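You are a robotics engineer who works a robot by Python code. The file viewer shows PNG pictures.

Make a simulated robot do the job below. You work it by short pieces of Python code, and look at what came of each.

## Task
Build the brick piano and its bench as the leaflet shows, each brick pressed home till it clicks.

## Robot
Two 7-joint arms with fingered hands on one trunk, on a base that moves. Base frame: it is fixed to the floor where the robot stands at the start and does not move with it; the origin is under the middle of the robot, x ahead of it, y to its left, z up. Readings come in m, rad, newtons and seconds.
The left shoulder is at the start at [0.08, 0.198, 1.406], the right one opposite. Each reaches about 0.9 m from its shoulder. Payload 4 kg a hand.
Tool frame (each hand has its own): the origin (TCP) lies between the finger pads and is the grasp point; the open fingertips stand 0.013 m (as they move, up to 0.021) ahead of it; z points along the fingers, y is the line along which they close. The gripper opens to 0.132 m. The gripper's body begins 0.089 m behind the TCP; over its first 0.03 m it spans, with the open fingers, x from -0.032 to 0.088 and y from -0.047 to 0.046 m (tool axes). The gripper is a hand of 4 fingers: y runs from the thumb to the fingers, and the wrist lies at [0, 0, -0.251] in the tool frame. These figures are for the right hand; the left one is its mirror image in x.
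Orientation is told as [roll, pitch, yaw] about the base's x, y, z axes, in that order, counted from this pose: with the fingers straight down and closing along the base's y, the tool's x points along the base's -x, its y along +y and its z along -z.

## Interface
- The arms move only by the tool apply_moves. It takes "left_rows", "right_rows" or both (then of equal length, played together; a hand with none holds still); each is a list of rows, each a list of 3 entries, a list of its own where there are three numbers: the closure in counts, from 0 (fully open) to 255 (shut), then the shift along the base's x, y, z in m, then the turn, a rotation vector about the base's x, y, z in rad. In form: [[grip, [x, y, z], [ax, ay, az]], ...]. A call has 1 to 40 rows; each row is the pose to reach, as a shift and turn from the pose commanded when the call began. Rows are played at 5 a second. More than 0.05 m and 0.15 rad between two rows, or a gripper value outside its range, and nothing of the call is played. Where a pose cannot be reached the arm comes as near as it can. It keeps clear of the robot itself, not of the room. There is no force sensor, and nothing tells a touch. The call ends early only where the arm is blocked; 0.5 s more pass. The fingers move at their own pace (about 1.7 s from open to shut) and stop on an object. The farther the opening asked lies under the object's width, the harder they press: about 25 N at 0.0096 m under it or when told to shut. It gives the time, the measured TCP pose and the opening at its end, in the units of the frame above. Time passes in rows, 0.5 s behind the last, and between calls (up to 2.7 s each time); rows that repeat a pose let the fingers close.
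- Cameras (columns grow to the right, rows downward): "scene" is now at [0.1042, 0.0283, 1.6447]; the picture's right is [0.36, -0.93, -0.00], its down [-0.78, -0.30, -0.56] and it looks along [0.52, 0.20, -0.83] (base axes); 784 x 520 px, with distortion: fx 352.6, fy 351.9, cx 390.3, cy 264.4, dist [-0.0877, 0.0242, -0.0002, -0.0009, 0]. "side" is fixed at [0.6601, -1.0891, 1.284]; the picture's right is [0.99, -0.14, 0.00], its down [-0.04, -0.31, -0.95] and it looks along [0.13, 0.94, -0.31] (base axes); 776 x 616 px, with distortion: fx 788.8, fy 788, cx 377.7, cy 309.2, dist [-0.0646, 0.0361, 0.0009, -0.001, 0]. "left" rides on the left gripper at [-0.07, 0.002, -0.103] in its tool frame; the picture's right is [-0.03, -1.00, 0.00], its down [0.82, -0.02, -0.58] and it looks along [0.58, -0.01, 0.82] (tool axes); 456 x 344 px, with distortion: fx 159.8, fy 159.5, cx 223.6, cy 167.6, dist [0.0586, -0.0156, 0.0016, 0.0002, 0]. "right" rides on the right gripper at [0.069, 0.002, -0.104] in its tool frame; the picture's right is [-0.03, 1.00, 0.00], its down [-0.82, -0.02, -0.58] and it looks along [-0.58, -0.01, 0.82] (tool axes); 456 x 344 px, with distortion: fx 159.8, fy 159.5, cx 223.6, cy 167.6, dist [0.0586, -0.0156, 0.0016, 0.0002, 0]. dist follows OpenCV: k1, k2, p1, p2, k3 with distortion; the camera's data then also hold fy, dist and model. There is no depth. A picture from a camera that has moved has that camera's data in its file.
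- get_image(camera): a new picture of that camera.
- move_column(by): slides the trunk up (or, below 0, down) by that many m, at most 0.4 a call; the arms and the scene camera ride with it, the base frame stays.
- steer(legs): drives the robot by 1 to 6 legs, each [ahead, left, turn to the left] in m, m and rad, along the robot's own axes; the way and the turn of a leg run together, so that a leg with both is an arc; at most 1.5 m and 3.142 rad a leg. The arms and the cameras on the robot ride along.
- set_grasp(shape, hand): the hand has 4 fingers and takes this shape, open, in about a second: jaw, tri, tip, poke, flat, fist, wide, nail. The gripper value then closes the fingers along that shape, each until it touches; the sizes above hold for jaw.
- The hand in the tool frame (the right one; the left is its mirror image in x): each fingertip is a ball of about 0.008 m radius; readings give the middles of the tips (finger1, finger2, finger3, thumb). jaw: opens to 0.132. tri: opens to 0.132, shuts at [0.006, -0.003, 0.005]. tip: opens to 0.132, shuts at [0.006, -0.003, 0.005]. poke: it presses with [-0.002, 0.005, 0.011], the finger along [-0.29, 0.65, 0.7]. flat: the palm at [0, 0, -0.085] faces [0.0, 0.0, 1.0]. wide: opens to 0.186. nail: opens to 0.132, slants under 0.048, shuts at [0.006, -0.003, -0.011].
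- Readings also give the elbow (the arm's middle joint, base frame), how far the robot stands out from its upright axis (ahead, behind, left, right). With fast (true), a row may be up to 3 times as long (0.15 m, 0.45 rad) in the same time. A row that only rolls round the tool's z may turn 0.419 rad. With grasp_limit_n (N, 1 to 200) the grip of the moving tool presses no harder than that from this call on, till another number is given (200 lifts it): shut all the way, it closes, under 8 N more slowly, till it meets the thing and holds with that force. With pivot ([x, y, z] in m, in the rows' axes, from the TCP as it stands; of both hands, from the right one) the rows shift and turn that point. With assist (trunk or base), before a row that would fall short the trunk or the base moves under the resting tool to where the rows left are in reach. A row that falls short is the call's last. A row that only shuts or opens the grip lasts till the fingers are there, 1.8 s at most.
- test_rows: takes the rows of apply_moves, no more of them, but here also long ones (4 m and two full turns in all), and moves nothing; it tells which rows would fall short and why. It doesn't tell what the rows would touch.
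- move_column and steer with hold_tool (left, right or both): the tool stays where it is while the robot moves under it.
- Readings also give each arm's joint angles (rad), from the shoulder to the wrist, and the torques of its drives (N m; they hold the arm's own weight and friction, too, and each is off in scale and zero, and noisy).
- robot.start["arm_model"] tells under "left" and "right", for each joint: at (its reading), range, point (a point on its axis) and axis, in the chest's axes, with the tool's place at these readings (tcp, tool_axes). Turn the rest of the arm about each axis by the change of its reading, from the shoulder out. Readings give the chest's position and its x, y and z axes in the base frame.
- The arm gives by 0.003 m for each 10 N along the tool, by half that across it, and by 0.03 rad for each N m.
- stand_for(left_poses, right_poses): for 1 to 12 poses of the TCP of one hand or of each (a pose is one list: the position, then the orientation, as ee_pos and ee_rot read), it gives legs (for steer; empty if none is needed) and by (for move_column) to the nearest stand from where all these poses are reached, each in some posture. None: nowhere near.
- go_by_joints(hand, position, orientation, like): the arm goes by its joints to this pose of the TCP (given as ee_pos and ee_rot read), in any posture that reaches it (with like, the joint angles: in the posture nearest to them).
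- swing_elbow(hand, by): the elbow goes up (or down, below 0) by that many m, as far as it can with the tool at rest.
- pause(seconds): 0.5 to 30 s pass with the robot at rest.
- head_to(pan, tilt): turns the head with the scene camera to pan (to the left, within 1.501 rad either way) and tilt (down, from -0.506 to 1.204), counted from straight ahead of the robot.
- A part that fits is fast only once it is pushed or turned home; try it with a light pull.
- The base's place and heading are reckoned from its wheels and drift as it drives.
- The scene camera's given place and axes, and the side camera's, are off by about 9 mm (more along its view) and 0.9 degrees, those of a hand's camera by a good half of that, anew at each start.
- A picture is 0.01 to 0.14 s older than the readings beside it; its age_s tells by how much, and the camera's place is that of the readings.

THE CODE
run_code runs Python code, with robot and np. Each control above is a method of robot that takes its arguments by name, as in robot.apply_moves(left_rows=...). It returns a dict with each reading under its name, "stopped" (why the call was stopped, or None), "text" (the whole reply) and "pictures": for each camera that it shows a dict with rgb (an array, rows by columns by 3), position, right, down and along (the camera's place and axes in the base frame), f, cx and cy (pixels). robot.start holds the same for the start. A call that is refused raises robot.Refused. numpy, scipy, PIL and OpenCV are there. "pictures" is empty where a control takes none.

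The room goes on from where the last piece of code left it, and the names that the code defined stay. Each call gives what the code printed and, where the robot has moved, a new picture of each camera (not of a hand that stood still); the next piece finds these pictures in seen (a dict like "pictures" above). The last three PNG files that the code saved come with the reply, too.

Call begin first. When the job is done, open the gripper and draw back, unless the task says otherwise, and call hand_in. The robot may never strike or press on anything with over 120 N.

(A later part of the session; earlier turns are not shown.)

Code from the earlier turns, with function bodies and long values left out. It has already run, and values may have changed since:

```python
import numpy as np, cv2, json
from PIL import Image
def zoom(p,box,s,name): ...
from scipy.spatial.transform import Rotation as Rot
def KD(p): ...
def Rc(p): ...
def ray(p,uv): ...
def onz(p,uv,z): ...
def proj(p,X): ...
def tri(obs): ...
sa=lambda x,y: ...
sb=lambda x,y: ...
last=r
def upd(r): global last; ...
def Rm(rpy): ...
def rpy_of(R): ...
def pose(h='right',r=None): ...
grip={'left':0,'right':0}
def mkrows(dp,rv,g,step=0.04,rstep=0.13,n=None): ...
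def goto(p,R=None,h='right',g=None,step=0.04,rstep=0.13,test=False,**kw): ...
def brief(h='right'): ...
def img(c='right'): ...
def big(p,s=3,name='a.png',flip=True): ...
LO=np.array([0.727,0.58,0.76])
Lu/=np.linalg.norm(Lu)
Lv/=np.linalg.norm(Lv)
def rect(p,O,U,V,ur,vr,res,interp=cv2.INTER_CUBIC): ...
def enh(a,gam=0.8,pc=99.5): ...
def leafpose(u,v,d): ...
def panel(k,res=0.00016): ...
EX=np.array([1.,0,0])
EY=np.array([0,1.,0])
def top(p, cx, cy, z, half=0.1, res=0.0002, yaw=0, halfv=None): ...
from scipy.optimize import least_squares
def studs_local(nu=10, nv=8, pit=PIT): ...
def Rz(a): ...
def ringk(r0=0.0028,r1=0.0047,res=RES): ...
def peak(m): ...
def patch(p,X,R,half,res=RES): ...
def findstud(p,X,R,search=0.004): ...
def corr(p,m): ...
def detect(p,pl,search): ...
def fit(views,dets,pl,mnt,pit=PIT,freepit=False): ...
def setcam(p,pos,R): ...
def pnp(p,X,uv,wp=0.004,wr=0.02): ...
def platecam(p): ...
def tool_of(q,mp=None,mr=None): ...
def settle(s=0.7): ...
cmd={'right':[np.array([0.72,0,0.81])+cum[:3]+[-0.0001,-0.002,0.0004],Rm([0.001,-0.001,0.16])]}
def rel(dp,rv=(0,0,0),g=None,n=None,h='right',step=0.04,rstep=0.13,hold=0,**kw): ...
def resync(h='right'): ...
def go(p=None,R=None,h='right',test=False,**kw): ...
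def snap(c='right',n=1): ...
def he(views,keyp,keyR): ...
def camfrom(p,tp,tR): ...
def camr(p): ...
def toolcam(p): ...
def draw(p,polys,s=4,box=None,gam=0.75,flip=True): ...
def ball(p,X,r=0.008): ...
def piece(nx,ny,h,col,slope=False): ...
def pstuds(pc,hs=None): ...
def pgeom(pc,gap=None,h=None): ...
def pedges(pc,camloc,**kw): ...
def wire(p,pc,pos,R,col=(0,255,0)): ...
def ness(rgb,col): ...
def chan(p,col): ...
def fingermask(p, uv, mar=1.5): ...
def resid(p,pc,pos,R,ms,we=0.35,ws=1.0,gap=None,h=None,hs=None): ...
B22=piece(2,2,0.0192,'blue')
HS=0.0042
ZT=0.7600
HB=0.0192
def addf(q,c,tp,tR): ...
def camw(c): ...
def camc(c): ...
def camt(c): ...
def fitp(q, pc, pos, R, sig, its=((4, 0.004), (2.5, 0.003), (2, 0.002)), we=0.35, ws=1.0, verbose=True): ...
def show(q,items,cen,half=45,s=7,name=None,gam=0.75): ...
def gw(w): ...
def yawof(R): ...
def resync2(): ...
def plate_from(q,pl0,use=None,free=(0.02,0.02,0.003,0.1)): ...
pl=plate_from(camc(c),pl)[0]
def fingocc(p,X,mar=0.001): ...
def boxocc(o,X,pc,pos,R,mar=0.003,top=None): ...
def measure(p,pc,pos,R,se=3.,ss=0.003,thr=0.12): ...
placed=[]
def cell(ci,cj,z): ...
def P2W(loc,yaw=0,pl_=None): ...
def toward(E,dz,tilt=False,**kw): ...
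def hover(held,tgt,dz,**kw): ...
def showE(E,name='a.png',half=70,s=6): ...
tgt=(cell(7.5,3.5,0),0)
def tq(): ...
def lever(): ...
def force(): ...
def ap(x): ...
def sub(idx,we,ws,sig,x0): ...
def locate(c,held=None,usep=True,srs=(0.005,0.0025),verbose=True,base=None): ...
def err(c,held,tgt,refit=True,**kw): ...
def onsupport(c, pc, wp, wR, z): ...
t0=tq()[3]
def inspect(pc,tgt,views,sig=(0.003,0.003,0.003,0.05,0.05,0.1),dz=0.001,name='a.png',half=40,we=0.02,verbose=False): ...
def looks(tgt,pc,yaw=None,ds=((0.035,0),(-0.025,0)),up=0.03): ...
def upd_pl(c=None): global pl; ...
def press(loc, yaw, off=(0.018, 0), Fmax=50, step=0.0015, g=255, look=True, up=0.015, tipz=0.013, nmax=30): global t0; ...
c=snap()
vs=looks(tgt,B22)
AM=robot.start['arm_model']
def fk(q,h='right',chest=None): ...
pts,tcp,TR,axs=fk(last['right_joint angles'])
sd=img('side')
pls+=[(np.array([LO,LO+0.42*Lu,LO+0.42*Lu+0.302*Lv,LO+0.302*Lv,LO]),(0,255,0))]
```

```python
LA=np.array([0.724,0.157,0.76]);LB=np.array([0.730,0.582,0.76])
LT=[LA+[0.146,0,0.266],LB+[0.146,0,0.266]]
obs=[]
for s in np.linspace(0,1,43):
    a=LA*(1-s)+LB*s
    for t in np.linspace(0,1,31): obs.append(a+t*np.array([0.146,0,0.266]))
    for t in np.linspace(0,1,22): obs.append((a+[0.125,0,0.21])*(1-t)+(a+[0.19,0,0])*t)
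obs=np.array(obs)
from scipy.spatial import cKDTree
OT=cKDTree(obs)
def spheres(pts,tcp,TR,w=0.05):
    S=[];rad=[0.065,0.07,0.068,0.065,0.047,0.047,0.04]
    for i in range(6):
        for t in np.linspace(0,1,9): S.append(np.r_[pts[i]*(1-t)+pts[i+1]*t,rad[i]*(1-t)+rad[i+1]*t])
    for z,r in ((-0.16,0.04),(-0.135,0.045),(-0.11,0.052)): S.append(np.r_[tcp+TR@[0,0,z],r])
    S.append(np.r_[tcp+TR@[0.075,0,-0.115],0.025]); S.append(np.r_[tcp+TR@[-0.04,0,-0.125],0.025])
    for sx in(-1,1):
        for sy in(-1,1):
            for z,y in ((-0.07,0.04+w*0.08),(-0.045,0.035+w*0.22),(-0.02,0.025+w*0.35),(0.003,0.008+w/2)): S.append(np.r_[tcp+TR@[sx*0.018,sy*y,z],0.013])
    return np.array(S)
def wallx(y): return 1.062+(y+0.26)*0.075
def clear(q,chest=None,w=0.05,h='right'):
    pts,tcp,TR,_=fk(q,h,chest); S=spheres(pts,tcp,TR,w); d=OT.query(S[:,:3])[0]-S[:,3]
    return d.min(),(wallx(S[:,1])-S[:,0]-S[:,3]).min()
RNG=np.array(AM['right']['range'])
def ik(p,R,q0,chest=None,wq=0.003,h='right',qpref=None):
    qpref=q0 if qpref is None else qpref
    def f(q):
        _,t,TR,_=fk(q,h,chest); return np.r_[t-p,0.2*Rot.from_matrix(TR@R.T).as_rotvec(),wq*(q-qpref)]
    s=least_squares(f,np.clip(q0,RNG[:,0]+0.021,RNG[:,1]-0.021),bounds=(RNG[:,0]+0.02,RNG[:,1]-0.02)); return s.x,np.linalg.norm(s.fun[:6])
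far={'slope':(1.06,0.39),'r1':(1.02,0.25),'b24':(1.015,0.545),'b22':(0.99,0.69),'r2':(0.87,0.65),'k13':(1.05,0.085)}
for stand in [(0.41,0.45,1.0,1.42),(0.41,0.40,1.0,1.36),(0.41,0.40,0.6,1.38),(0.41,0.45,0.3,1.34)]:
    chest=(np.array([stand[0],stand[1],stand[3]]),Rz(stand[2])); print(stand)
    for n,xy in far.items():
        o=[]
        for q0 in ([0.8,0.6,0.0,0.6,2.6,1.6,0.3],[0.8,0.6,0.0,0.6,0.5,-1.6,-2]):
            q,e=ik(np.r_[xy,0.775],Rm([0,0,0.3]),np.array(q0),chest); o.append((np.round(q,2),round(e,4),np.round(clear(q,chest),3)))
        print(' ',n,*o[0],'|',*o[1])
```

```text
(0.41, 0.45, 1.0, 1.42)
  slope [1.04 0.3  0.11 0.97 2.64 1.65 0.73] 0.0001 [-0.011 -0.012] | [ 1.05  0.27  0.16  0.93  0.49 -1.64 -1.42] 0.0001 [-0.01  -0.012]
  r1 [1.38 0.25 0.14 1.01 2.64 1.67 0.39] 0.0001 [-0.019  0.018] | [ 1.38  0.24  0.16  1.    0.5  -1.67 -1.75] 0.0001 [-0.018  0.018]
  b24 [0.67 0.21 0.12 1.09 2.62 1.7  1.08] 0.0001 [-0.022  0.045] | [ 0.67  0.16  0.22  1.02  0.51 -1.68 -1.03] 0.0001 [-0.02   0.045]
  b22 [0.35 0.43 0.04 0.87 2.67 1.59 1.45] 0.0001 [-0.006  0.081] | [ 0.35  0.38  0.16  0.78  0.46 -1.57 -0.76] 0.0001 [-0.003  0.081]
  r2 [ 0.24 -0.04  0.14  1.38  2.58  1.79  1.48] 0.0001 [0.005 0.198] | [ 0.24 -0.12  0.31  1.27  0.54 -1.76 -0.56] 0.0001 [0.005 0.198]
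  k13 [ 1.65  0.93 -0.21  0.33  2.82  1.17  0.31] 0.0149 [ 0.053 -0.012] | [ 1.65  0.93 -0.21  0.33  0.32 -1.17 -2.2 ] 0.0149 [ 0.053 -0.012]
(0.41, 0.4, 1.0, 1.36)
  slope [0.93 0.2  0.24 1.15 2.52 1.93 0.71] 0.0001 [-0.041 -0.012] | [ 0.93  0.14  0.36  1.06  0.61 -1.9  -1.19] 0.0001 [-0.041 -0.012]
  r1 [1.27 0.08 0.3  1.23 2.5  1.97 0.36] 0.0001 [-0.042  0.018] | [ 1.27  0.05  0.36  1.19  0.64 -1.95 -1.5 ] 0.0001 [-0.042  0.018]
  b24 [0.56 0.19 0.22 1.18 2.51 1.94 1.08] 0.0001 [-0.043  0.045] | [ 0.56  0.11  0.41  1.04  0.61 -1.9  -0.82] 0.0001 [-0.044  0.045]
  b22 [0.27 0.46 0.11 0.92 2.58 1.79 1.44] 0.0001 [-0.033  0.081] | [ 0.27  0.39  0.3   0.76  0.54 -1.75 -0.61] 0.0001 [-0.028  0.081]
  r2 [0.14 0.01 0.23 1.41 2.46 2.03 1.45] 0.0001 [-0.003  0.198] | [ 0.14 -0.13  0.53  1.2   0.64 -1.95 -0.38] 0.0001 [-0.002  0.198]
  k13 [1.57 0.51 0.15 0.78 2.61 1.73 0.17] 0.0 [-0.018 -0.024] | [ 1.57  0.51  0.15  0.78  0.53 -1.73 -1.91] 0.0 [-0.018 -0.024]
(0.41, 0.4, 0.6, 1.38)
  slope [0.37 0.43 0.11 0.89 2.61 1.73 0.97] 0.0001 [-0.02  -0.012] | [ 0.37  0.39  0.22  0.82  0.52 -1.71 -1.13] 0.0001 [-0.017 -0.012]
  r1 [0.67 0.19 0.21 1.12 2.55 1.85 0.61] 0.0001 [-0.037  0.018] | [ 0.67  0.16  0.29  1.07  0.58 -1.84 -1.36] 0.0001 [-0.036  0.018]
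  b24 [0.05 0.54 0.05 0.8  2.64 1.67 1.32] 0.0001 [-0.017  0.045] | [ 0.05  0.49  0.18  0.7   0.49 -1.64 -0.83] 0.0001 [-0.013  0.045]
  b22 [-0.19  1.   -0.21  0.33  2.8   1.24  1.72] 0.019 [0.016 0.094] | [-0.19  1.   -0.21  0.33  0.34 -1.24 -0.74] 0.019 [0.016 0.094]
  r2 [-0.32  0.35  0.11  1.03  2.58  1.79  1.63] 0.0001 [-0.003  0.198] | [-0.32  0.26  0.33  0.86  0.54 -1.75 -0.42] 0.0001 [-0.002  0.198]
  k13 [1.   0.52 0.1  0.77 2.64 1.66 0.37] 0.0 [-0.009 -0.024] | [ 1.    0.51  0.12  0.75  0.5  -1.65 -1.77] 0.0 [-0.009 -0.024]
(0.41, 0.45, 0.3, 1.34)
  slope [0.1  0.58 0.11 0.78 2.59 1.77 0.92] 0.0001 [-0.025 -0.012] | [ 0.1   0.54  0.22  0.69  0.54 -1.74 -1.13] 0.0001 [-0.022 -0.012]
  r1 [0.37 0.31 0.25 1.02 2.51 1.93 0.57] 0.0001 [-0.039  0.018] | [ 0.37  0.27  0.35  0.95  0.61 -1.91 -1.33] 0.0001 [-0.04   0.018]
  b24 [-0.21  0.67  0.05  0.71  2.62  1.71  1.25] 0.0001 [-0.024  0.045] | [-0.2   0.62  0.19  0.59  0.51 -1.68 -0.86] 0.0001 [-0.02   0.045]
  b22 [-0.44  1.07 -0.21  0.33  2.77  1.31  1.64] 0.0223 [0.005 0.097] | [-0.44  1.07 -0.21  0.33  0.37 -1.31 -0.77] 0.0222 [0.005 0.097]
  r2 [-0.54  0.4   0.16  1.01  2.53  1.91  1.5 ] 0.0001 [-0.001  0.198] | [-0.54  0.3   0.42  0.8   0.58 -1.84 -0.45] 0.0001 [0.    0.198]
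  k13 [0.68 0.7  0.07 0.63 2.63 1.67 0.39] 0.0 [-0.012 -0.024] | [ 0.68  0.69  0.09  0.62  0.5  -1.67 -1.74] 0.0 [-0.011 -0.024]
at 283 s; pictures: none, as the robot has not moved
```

```python
hd=1.0
def chest_for(sh,hd,z=1.425):
    o=Rz(hd)@np.array([0.0789,-0.1978,0]); return (np.array([sh[0]-o[0],sh[1]-o[1],z]),Rz(hd))
for n,xy in far.items():
  for th in ((0,0.4) if n in('slope','r1','k13') else (0,-0.4,0.4)):
    o=[]
    for d in (0.45,0.465,0.48,0.49):
        sh=np.array(xy)-d*np.array([np.cos(th),np.sin(th)]); ch=chest_for(sh,hd)
        q,e=ik(np.r_[xy,0.775],Rm([0,0,0.3]),np.array([hd-th,0.6,0.0,0.6,2.6,1.6,0.3]),ch); o.append((d,np.round(ch[0][:2],2).tolist(),round(q[3],2),round(e,3),round(clear(q,ch)[0],3)))
    print(n,th,[tuple(float(v) if not isinstance(v,list) else v for v in t) for t in o])
upd(robot.move_column(by=0.085)); settle(); resync(); resync('left'); brief()
go([0.84,0.02,0.96],[0,-0.15,0.2]); settle(); c1=snap(n=2); big(c1); brief(); print(clear(last['right_joint angles'],w=0.13))
```

```text
slope 0 [(0.45, [0.4, 0.43], 0.91, 0.0, -0.005), (0.465, [0.39, 0.43], 0.83, 0.0, 0.002), (0.48, [0.37, 0.43], 0.73, 0.0, 0.01), (0.49, [0.36, 0.43], 0.65, 0.0, 0.017)]
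slope 0.4 [(0.45, [0.44, 0.26], 0.92, 0.0, -0.0), (0.465, [0.42, 0.25], 0.84, 0.0, 0.007), (0.48, [0.41, 0.24], 0.74, 0.0, 0.015), (0.49, [0.4, 0.24], 0.66, 0.0, 0.022)]
r1 0 [(0.45, [0.36, 0.29], 0.91, 0.0, -0.012), (0.465, [0.35, 0.29], 0.83, 0.0, -0.006), (0.48, [0.33, 0.29], 0.73, 0.0, 0.0), (0.49, [0.32, 0.29], 0.65, 0.0, 0.005)]
r1 0.4 [(0.45, [0.4, 0.12], 0.92, 0.0, -0.01), (0.465, [0.38, 0.11], 0.84, 0.0, -0.005), (0.48, [0.37, 0.1], 0.74, 0.0, 0.002), (0.49, [0.36, 0.1], 0.66, 0.0, 0.008)]
b24 0 [(0.45, [0.36, 0.59], 0.91, 0.0, -0.015), (0.465, [0.34, 0.59], 0.83, 0.0, -0.01), (0.48, [0.33, 0.59], 0.73, 0.0, -0.004), (0.49, [0.32, 0.59], 0.65, 0.0, 0.001)]
b24 -0.4 [(0.45, [0.39, 0.76], 0.9, 0.0, -0.008), (0.465, [0.38, 0.77], 0.82, 0.0, -0.004), (0.48, [0.36, 0.77], 0.72, 0.0, 0.002), (0.49, [0.35, 0.78], 0.64, 0.0, 0.006)]
b24 0.4 [(0.45, [0.39, 0.41], 0.92, 0.0, -0.012), (0.465, [0.38, 0.4], 0.84, 0.0, -0.006), (0.48, [0.36, 0.4], 0.74, 0.0, 0.001), (0.49, [0.35, 0.39], 0.66, 0.0, 0.006)]
b22 0 [(0.45, [0.33, 0.73], 0.91, 0.0, 0.064), (0.465, [0.32, 0.73], 0.83, 0.0, 0.065), (0.48, [0.3, 0.73], 0.73, 0.0, 0.067), (0.49, [0.29, 0.73], 0.65, 0.0, 0.068)]
b22 -0.4 [(0.45, [0.37, 0.91], 0.9, 0.0, 0.068), (0.465, [0.35, 0.91], 0.82, 0.0, 0.068), (0.48, [0.34, 0.92], 0.72, 0.0, 0.068), (0.49, [0.33, 0.92], 0.64, 0.0, 0.068)]
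b22 0.4 [(0.45, [0.37, 0.56], 0.92, 0.0, 0.018), (0.465, [0.35, 0.55], 0.84, 0.0, 0.021), (0.48, [0.34, 0.54], 0.74, 0.0, 0.025), (0.49, [0.33, 0.54], 0.66, 0.0, 0.028)]
r2 0 [(0.45, [0.21, 0.69], 0.91, 0.0, 0.016), (0.465, [0.2, 0.69], 0.83, 0.0, 0.016), (0.48, [0.18, 0.69], 0.73, 0.0, 0.016), (0.49, [0.17, 0.69], 0.65, 0.0, 0.016)]
r2 -0.4 [(0.45, [0.25, 0.87], 0.9, 0.0, 0.016), (0.465, [0.23, 0.87], 0.82, 0.0, 0.016), (0.48, [0.22, 0.88], 0.72, 0.0, 0.016), (0.49, [0.21, 0.88], 0.64, 0.0, 0.016)]
r2 0.4 [(0.45, [0.25, 0.52], 0.92, 0.0, 0.016), (0.465, [0.23, 0.51], 0.84, 0.0, 0.016), (0.48, [0.22, 0.5], 0.74, 0.0, 0.016), (0.49, [0.21, 0.5], 0.66, 0.0, 0.016)]
k13 0 [(0.45, [0.39, 0.13], 0.91, 0.0, 0.036), (0.465, [0.38, 0.13], 0.83, 0.0, 0.039), (0.48, [0.36, 0.13], 0.73, 0.0, 0.044), (0.49, [0.35, 0.13], 0.65, 0.0, 0.049)]
k13 0.4 [(0.45, [0.43, -0.05], 0.92, 0.0, 0.093), (0.465, [0.41, -0.06], 0.84, 0.0, 0.094), (0.48, [0.4, -0.06], 0.74, 0.0, 0.096), (0.49, [0.39, -0.07], 0.66, 0.0, 0.097)]
right [0.6834, -0.0516, 0.9014] [0.009, 0.0, 0.126] w 0.1317 q [0.188, -0.276, 0.342, 1.808, 2.244, 2.395, 0.353] base [0.3072, 0.1999, -0.002] t 285.6
right [0.8406, 0.0217, 0.9583] [-0.002, -0.15, 0.2] w 0.1317 q [-0.026, 0.115, 0.319, 1.55, 2.313, 2.32, 0.55] base [0.3072, 0.1999, -0.002] t 287.8
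(np.float64(0.04943922606473001), np.float64(0.19355232783868415))
at 288 s; pictures: scene, right, left, side, a.png
```

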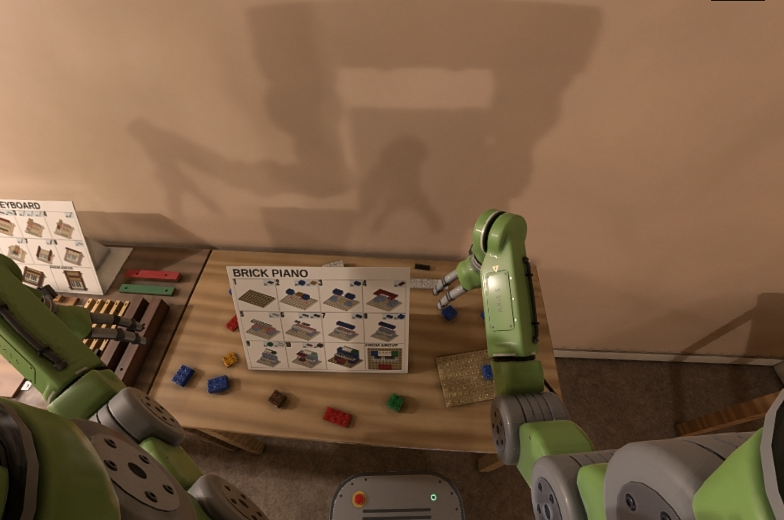

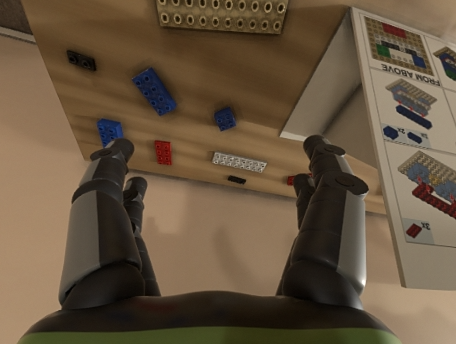

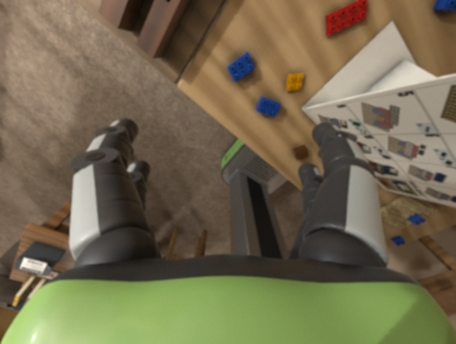

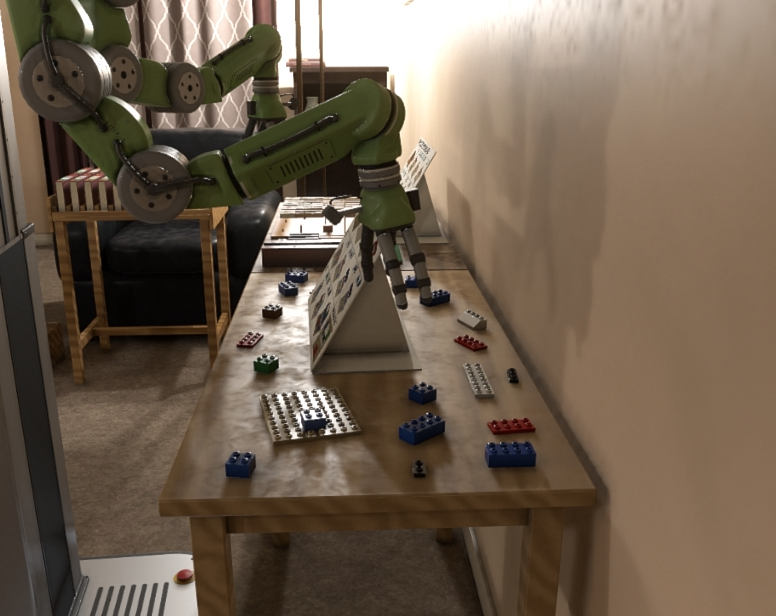

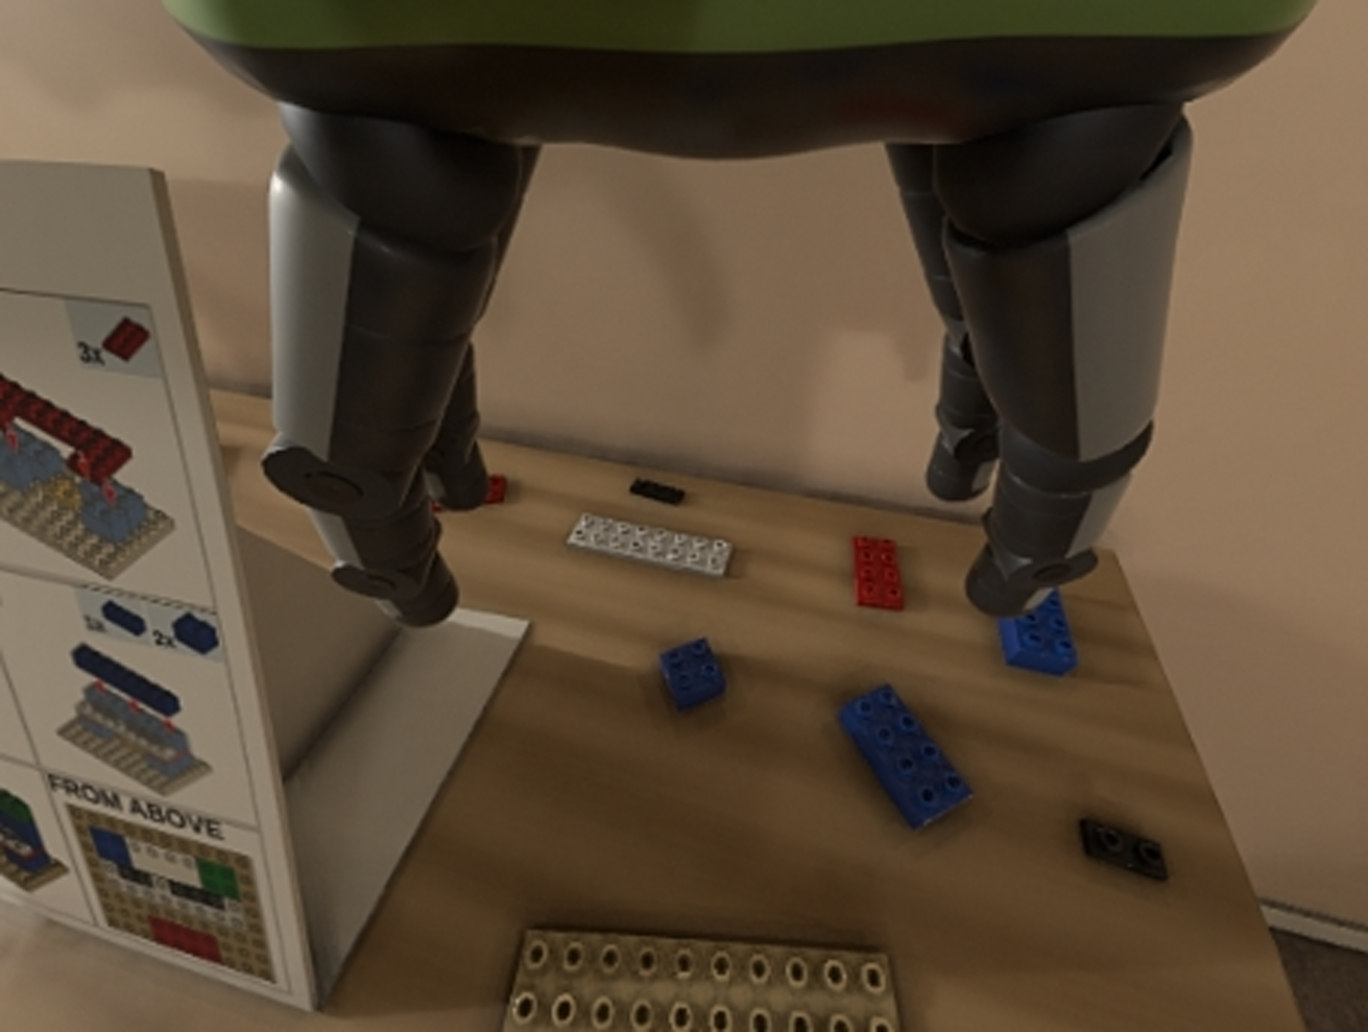

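```python
go([0.76,0.0,0.96],[0,0,0.2],g=gw(0.1))
def drive(legs):
    r=upd(robot.steer(legs=legs)); settle(); resync(); resync('left'); print('base',last['robot x, y, heading'],'R',last['right_ee_pos'],'L',last['left_ee_pos']); return r
def drive_to(x,y,hd=None):
    x0,y0,h0=last['robot x, y, heading']; d=Rz(-h0)@np.array([x-x0,y-y0,0]); legs=[]
    if np.linalg.norm(d)>0.003: legs.append([float(d[0]),float(d[1]),0])
    if hd is not None and abs(hd-h0)>0.005: legs.append([0,0,float(hd-h0)])
    return drive(legs)
def predict(p,R,n=12,w=0.06):
    p0,R0_=cmd['right']; R=Rm(R) if np.shape(R)==(3,) else R; rv=Rot.from_matrix(R@R0_.T).as_rotvec(); q=np.array(last['right_joint angles']); out=[]
    for t in np.linspace(0,1,n+1)[1:]:
        q,e=ik(p0+(np.array(p)-p0)*t,Rot.from_rotvec(rv*t).as_matrix()@R0_,q); out.append((e,)+clear(q,w=w))
    out=np.array(out); print('  predict: ik err',round(out[:,0].max(),4),'leaflet',round(out[:,1].min(),3),'(end',round(out[-1,1],3),') wall',round(out[:,2].min(),3),'q',np.round(q,2)); return out
drive_to(0.385,0.21)
sv=[]
for p,o in [([0.93,-0.08,0.93],[0,0,0.2]),([0.96,0.0,0.93],[0,0,1.5]),([0.98,0.06,0.95],[-0.0,0,1.57])]:
    out=predict(p,o,w=0.1)
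    if out[:,1].min()<0.02 or out[:,0].max()>0.003: continue
    go(p,o); settle(); sv.append(snap(n=2)); brief(); print(clear(last['right_joint angles'],w=0.1))
big(sv[0],name='a.png'); big(sv[-1],name='b.png')
```

```text
base [0.386, 0.2066, -0.0] R [0.8405, 0.0095, 0.958] L [0.7418, 0.7684, 1.0531]
  predict: ik err 0.0 leaflet 0.08 (end 0.174 ) wall 0.082 q [0.19 0.29 0.27 1.27 2.3  2.31 0.33]
right [0.9305, -0.0786, 0.9309] [-0.001, 0.0, 0.204] w 0.0983 q [0.192, 0.298, 0.262, 1.269, 2.297, 2.306, 0.33] base [0.3859, 0.2067, -0.0] t 293.9
(np.float64(0.17309419563505918), np.float64(0.08225829633454343))
  predict: ik err 0.0 leaflet 0.127 (end 0.127 ) wall 0.048 q [ 0.02  0.35  0.32  1.11  2.35  2.22 -0.74]
right [0.9614, 0.0005, 0.9313] [0.005, 0.004, 1.501] w 0.0983 q [0.021, 0.342, 0.335, 1.101, 2.346, 2.229, -0.749] base [0.3859, 0.2067, -0.0] t 297.4
(np.float64(0.1269232261794435), np.float64(0.04863146320495816))
  predict: ik err 0.0 leaflet 0.087 (end 0.087 ) wall 0.032 q [-0.09  0.43  0.32  1.04  2.34  2.24 -0.71]
right [0.9803, 0.0613, 0.9506] [0.0, -0.002, 1.565] w 0.0983 q [-0.094, 0.428, 0.326, 1.038, 2.34, 2.241, -0.705] base [0.3859, 0.2067, -0.0] t 299.1
(np.float64(0.08565561324637147), np.float64(0.03238432973052165))
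at 299 s; pictures: scene, right, left, side, a.png, b.png
```

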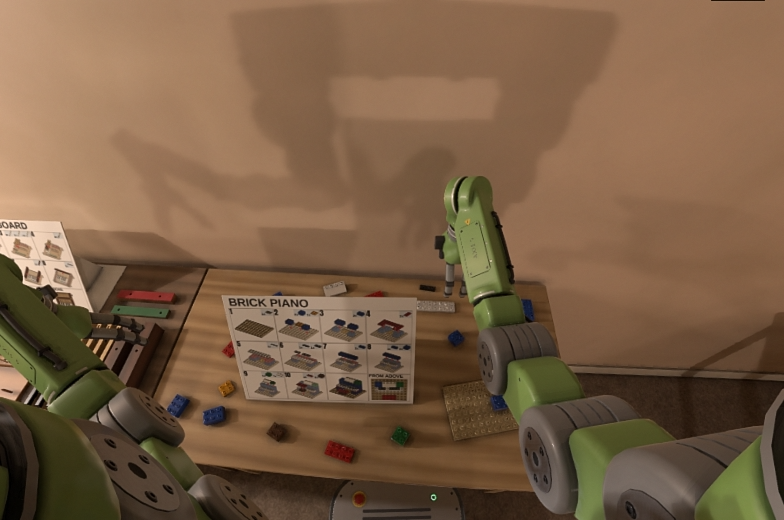

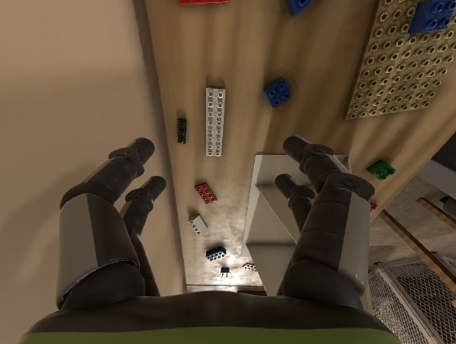

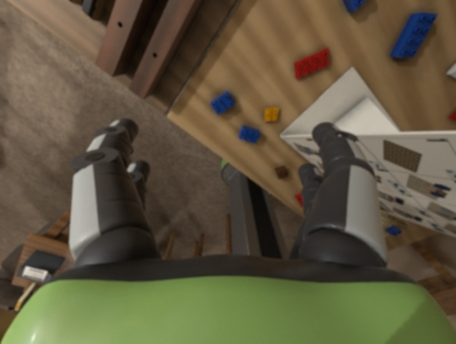

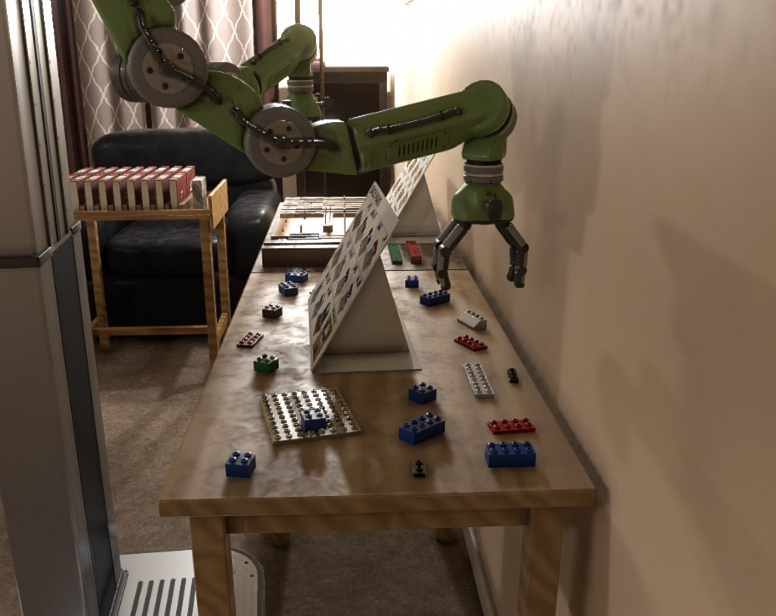

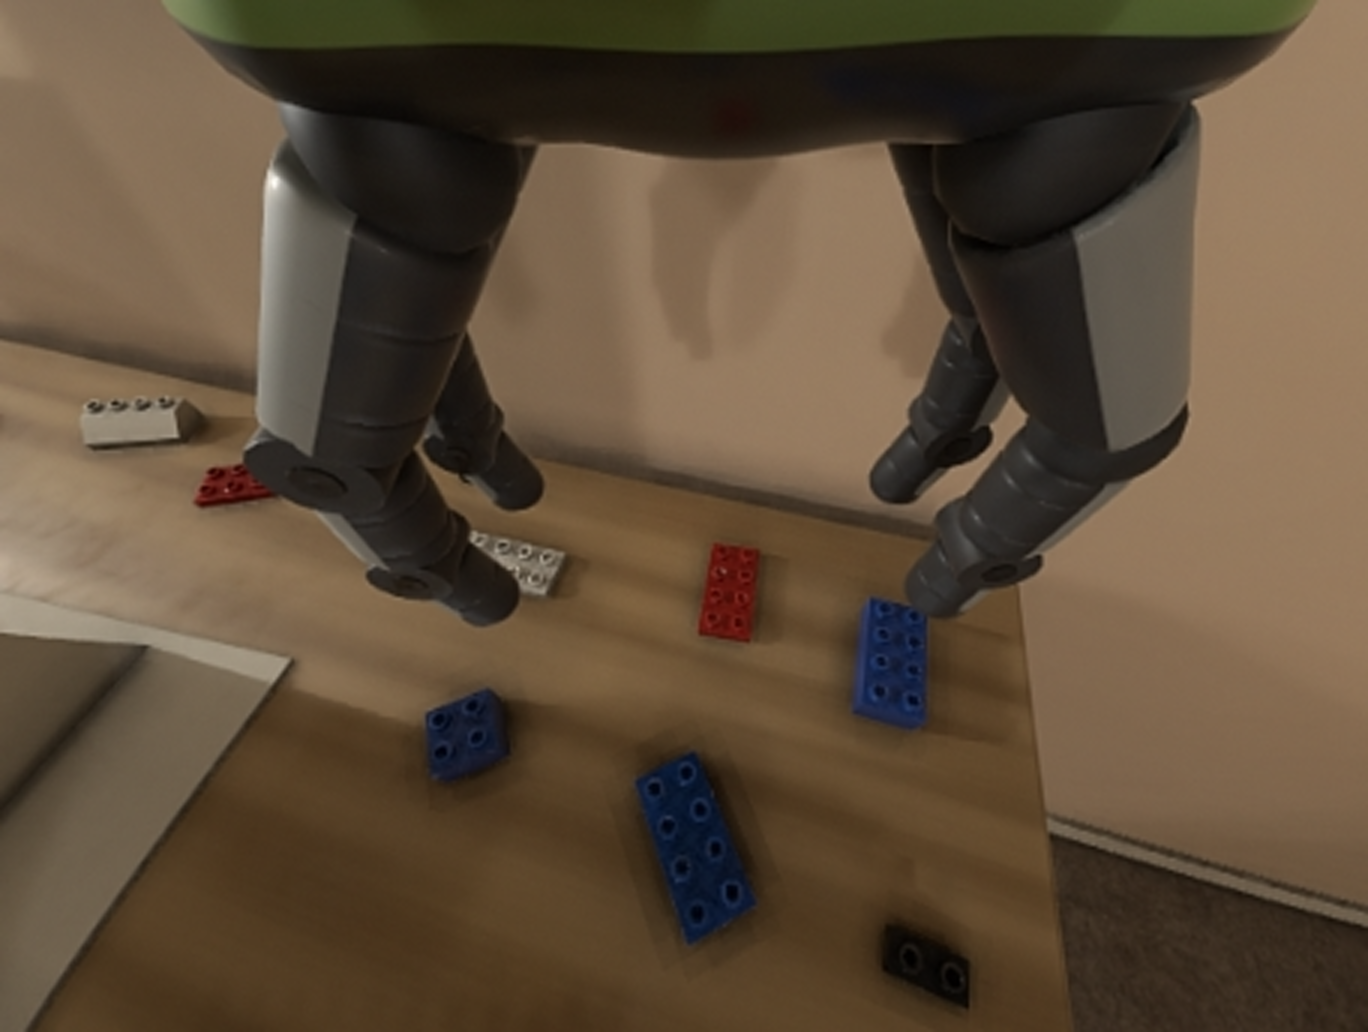

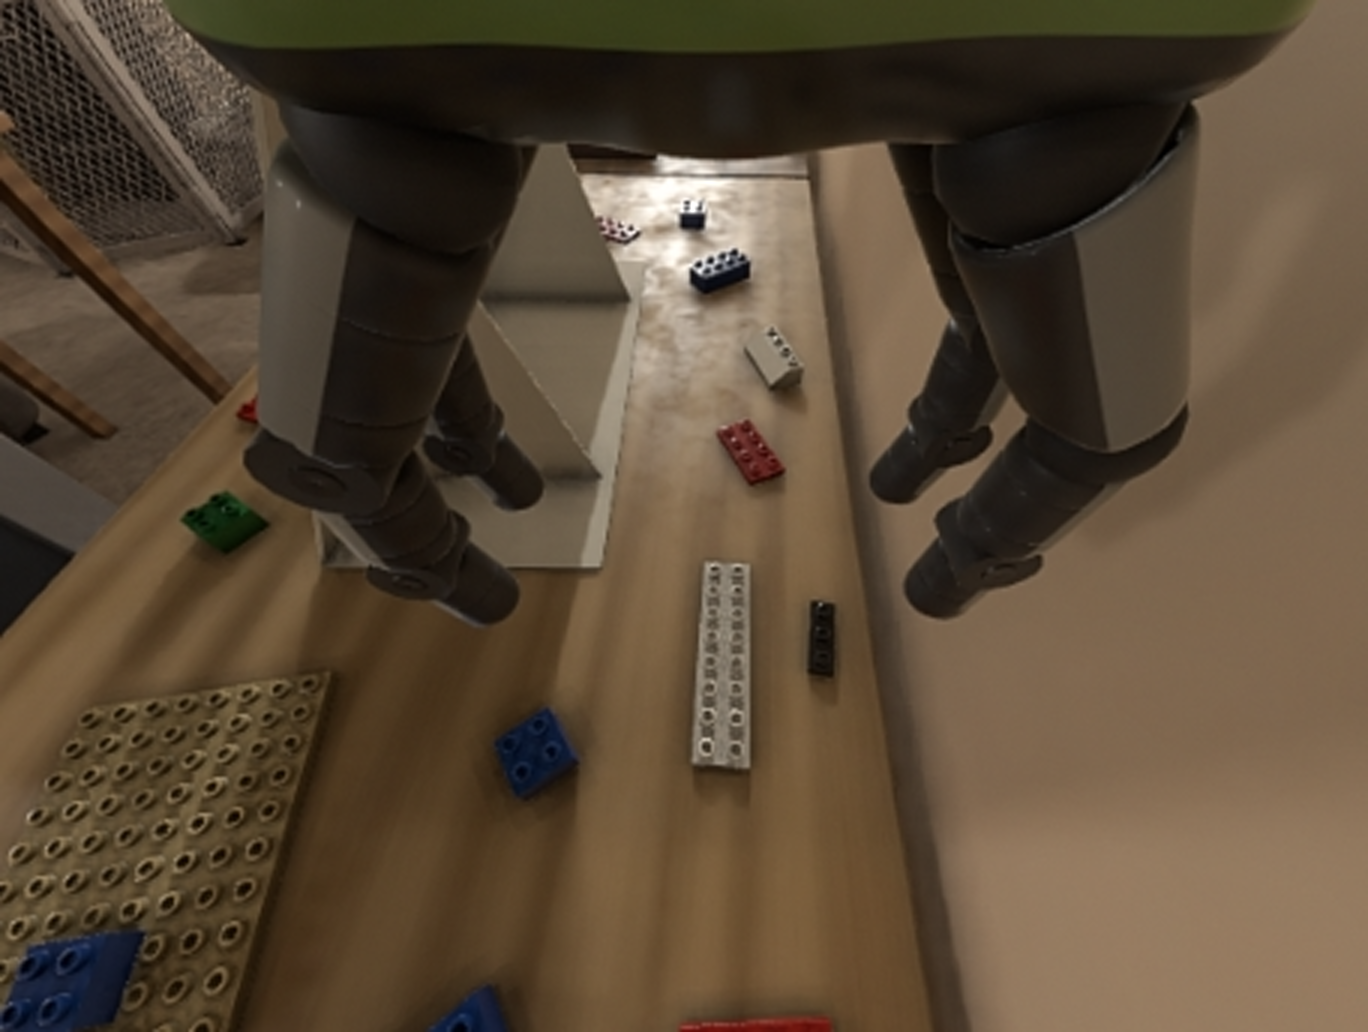

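```python
def unbig(x,y,s=3): return (455-((x+.5)/s-.5),343-((y+.5)/s-.5))
qa,qb=camw(sv[0]),camw(sv[-1])
print('table back edge',onz(qb,[unbig(935,1030),unbig(872,600),unbig(808,178)],ZT),onz(qa,[unbig(0,340),unbig(600,468)],ZT))
print('skirting bottom',onz(qa,[unbig(1052,838),unbig(1366,930)],0),'top',onz(qa,[unbig(1050,815),unbig(1366,908)],0.09))
print('stand corner',onz(qb,[unbig(602,568),unbig(645,262)],ZT+0.003))
def mapimg(q,x0,x1,y0,y1,z,res=0.0005):
    a=enh(rect(q,np.array([0,0,z]),-EY,EX,(-y1,-y0),(x0,x1),res)).copy()
    for x in np.arange(np.ceil(x0*20)/20,x1,0.05):
        v=int((x1-x)/res); cv2.line(a,(0,v),(a.shape[1],v),(255,255,0),1); cv2.putText(a,'%.2f'%x,(2,v-2),0,0.45,(0,0,0),1)
    for y in np.arange(np.ceil(y0*20)/20,y1,0.05):
        u=int((y1-y)/res); cv2.line(a,(u,0),(u,a.shape[0]),(255,255,0),1); cv2.putText(a,'%.2f'%y,(u+2,12),0,0.45,(0,0,0),1)
    return a
Image.fromarray(np.vstack([mapimg(qb,0.82,1.16,-0.05,0.75,0.768),mapimg(qa,0.78,1.12,-0.30,0.5,0.768)[:,:1600]])).save('a.png')
```

```text
table back edge [[ 1.0734 -0.0721  0.76  ]
 [ 1.0966  0.1282  0.76  ]
 [ 1.1573  0.796   0.76  ]] [[1.1339 0.6054 0.76  ]
 [1.0849 0.0293 0.76  ]]
skirting bottom [[ 1.0116 -0.6924  0.    ]
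 [ 0.9711 -1.1537  0.    ]] top [[ 1.0309 -0.6447  0.09  ]
 [ 0.9903 -1.0749  0.09  ]]
stand corner [[0.9118 0.1573 0.763 ]
 [0.93   0.5735 0.763 ]]
at 299 s; pictures: a.png
```

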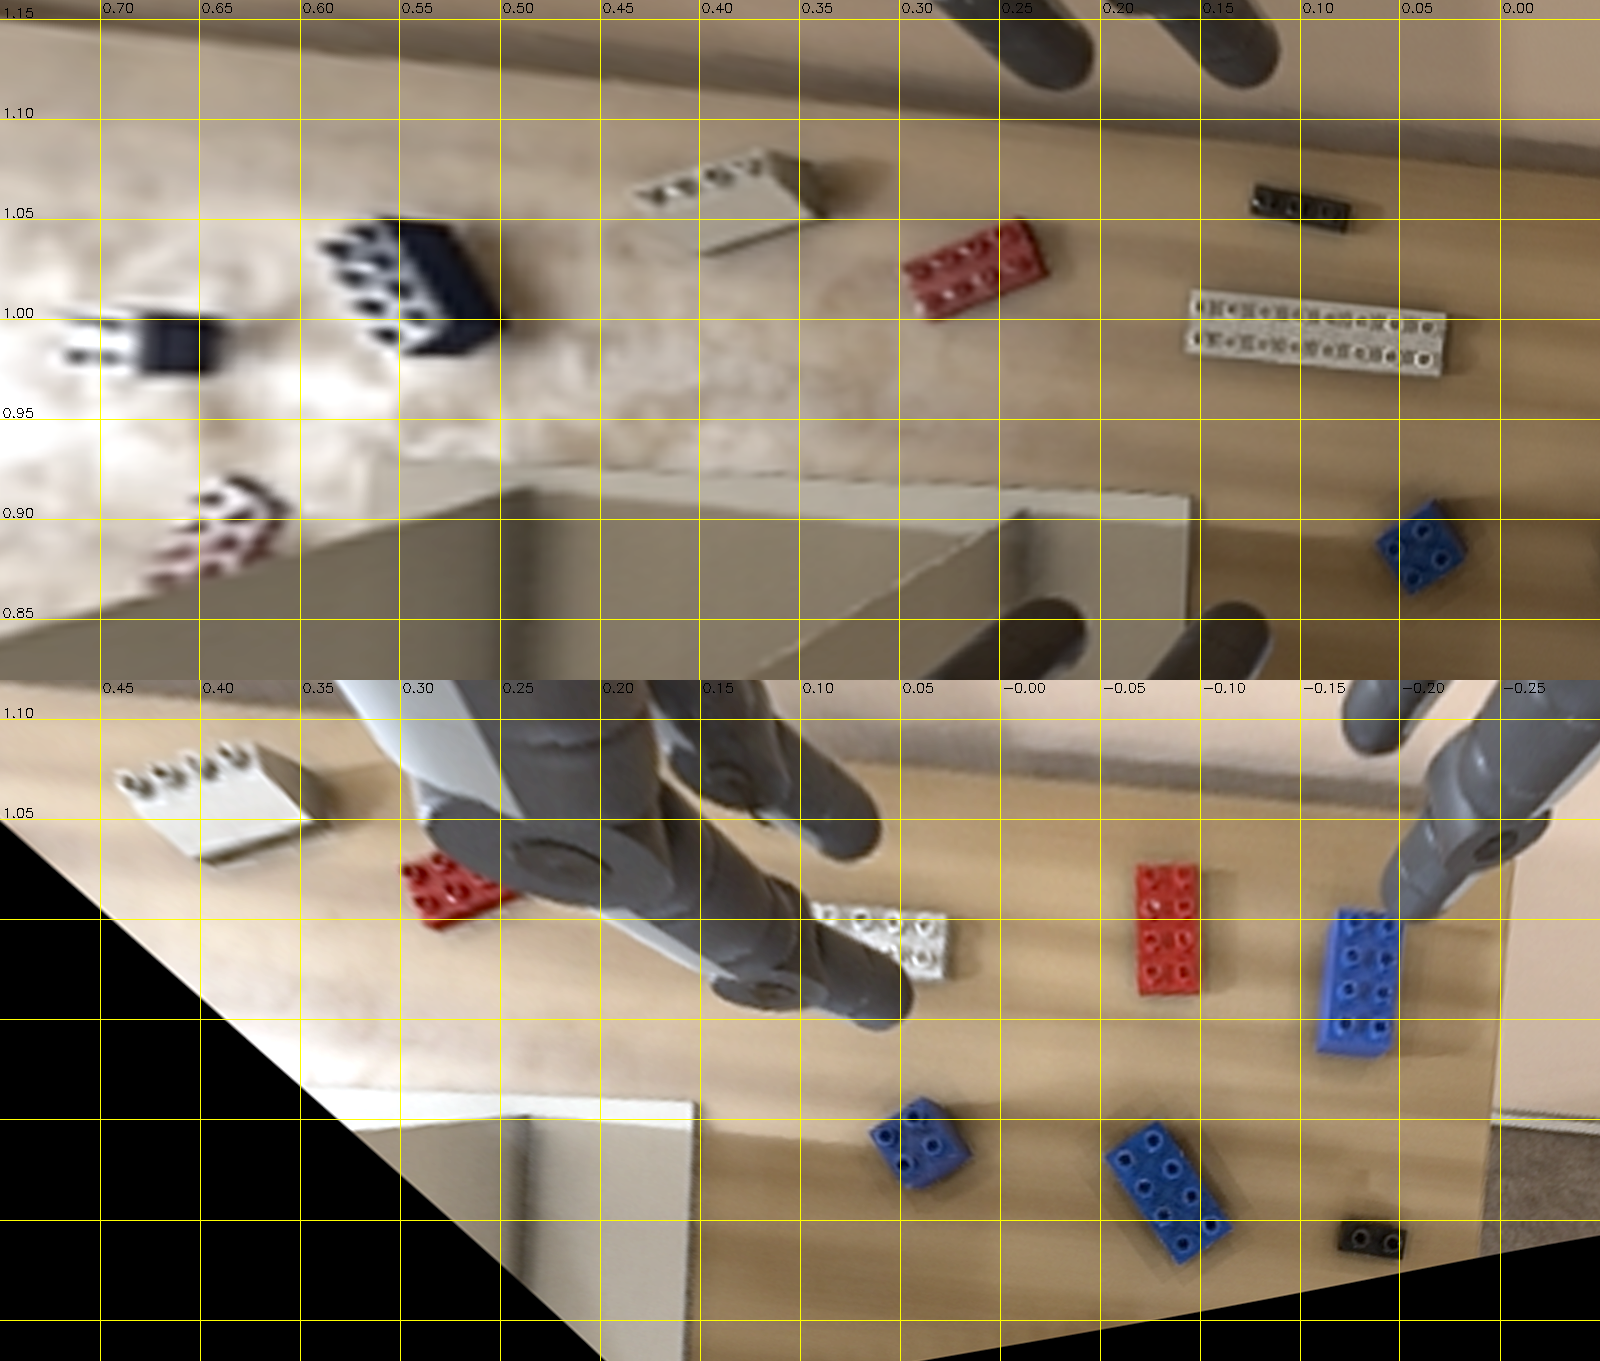

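```python
def wallx(y): return 1.092+y*0.094
go([0.85,-0.02,0.93],[0,0,0.8]); go([0.74,0.0,0.90],[0,0,0.3],g=gw(0.06))
drive_to(0.27,0.21); brief()
s=img('scene'); print('leaflet2',onz(s,[(95,325)],0.76))
drive_to(0.27,0.80)
upd(robot.move_column(by=-0.05)); settle(); resync(); resync('left')
predict([0.72,0.68,0.87],[0,0,0.0]); go([0.72,0.68,0.87],[0,0,0.0],g=gw(0.1)); resync2(); brief()
c=snap(n=2); big(c); Image.fromarray(mapimg(camc(c),0.58,1.06,0.42,0.88,0.772)).save('b.png')
```

```text
base [0.2679, 0.2131, 0.001] R [0.6239, 0.0052, 0.9024] L [0.6229, 0.7719, 1.0536]
right [0.6239, 0.0052, 0.9024] [0.002, -0.001, 0.299] w 0.0598 q [0.045, -0.37, 0.363, 1.88, 2.243, 2.389, 0.323] base [0.2679, 0.2131, 0.001] t 305.0
leaflet2 [0.8064 1.0807 0.76  ]
base [0.2702, 0.8117, -0.005] R [0.6277, 0.599, 0.9032] L [0.6293, 1.3664, 1.054]
  predict: ik err 0.0 leaflet 0.06 (end 0.062 ) wall 0.371 q [-0.18 -0.03  0.3   1.63  2.2   2.45  0.8 ]
resync [ 0.2 -1.1 -0.7] [ 0. -3.  4.]
right [0.7209, 0.6785, 0.8692] [0.0, -0.003, 0.004] w 0.0985 q [-0.18, -0.04, 0.312, 1.635, 2.199, 2.447, 0.798] base [0.2702, 0.8118, -0.005] t 313.7
at 314 s; pictures: scene, right, left, side, a.png, b.png
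```

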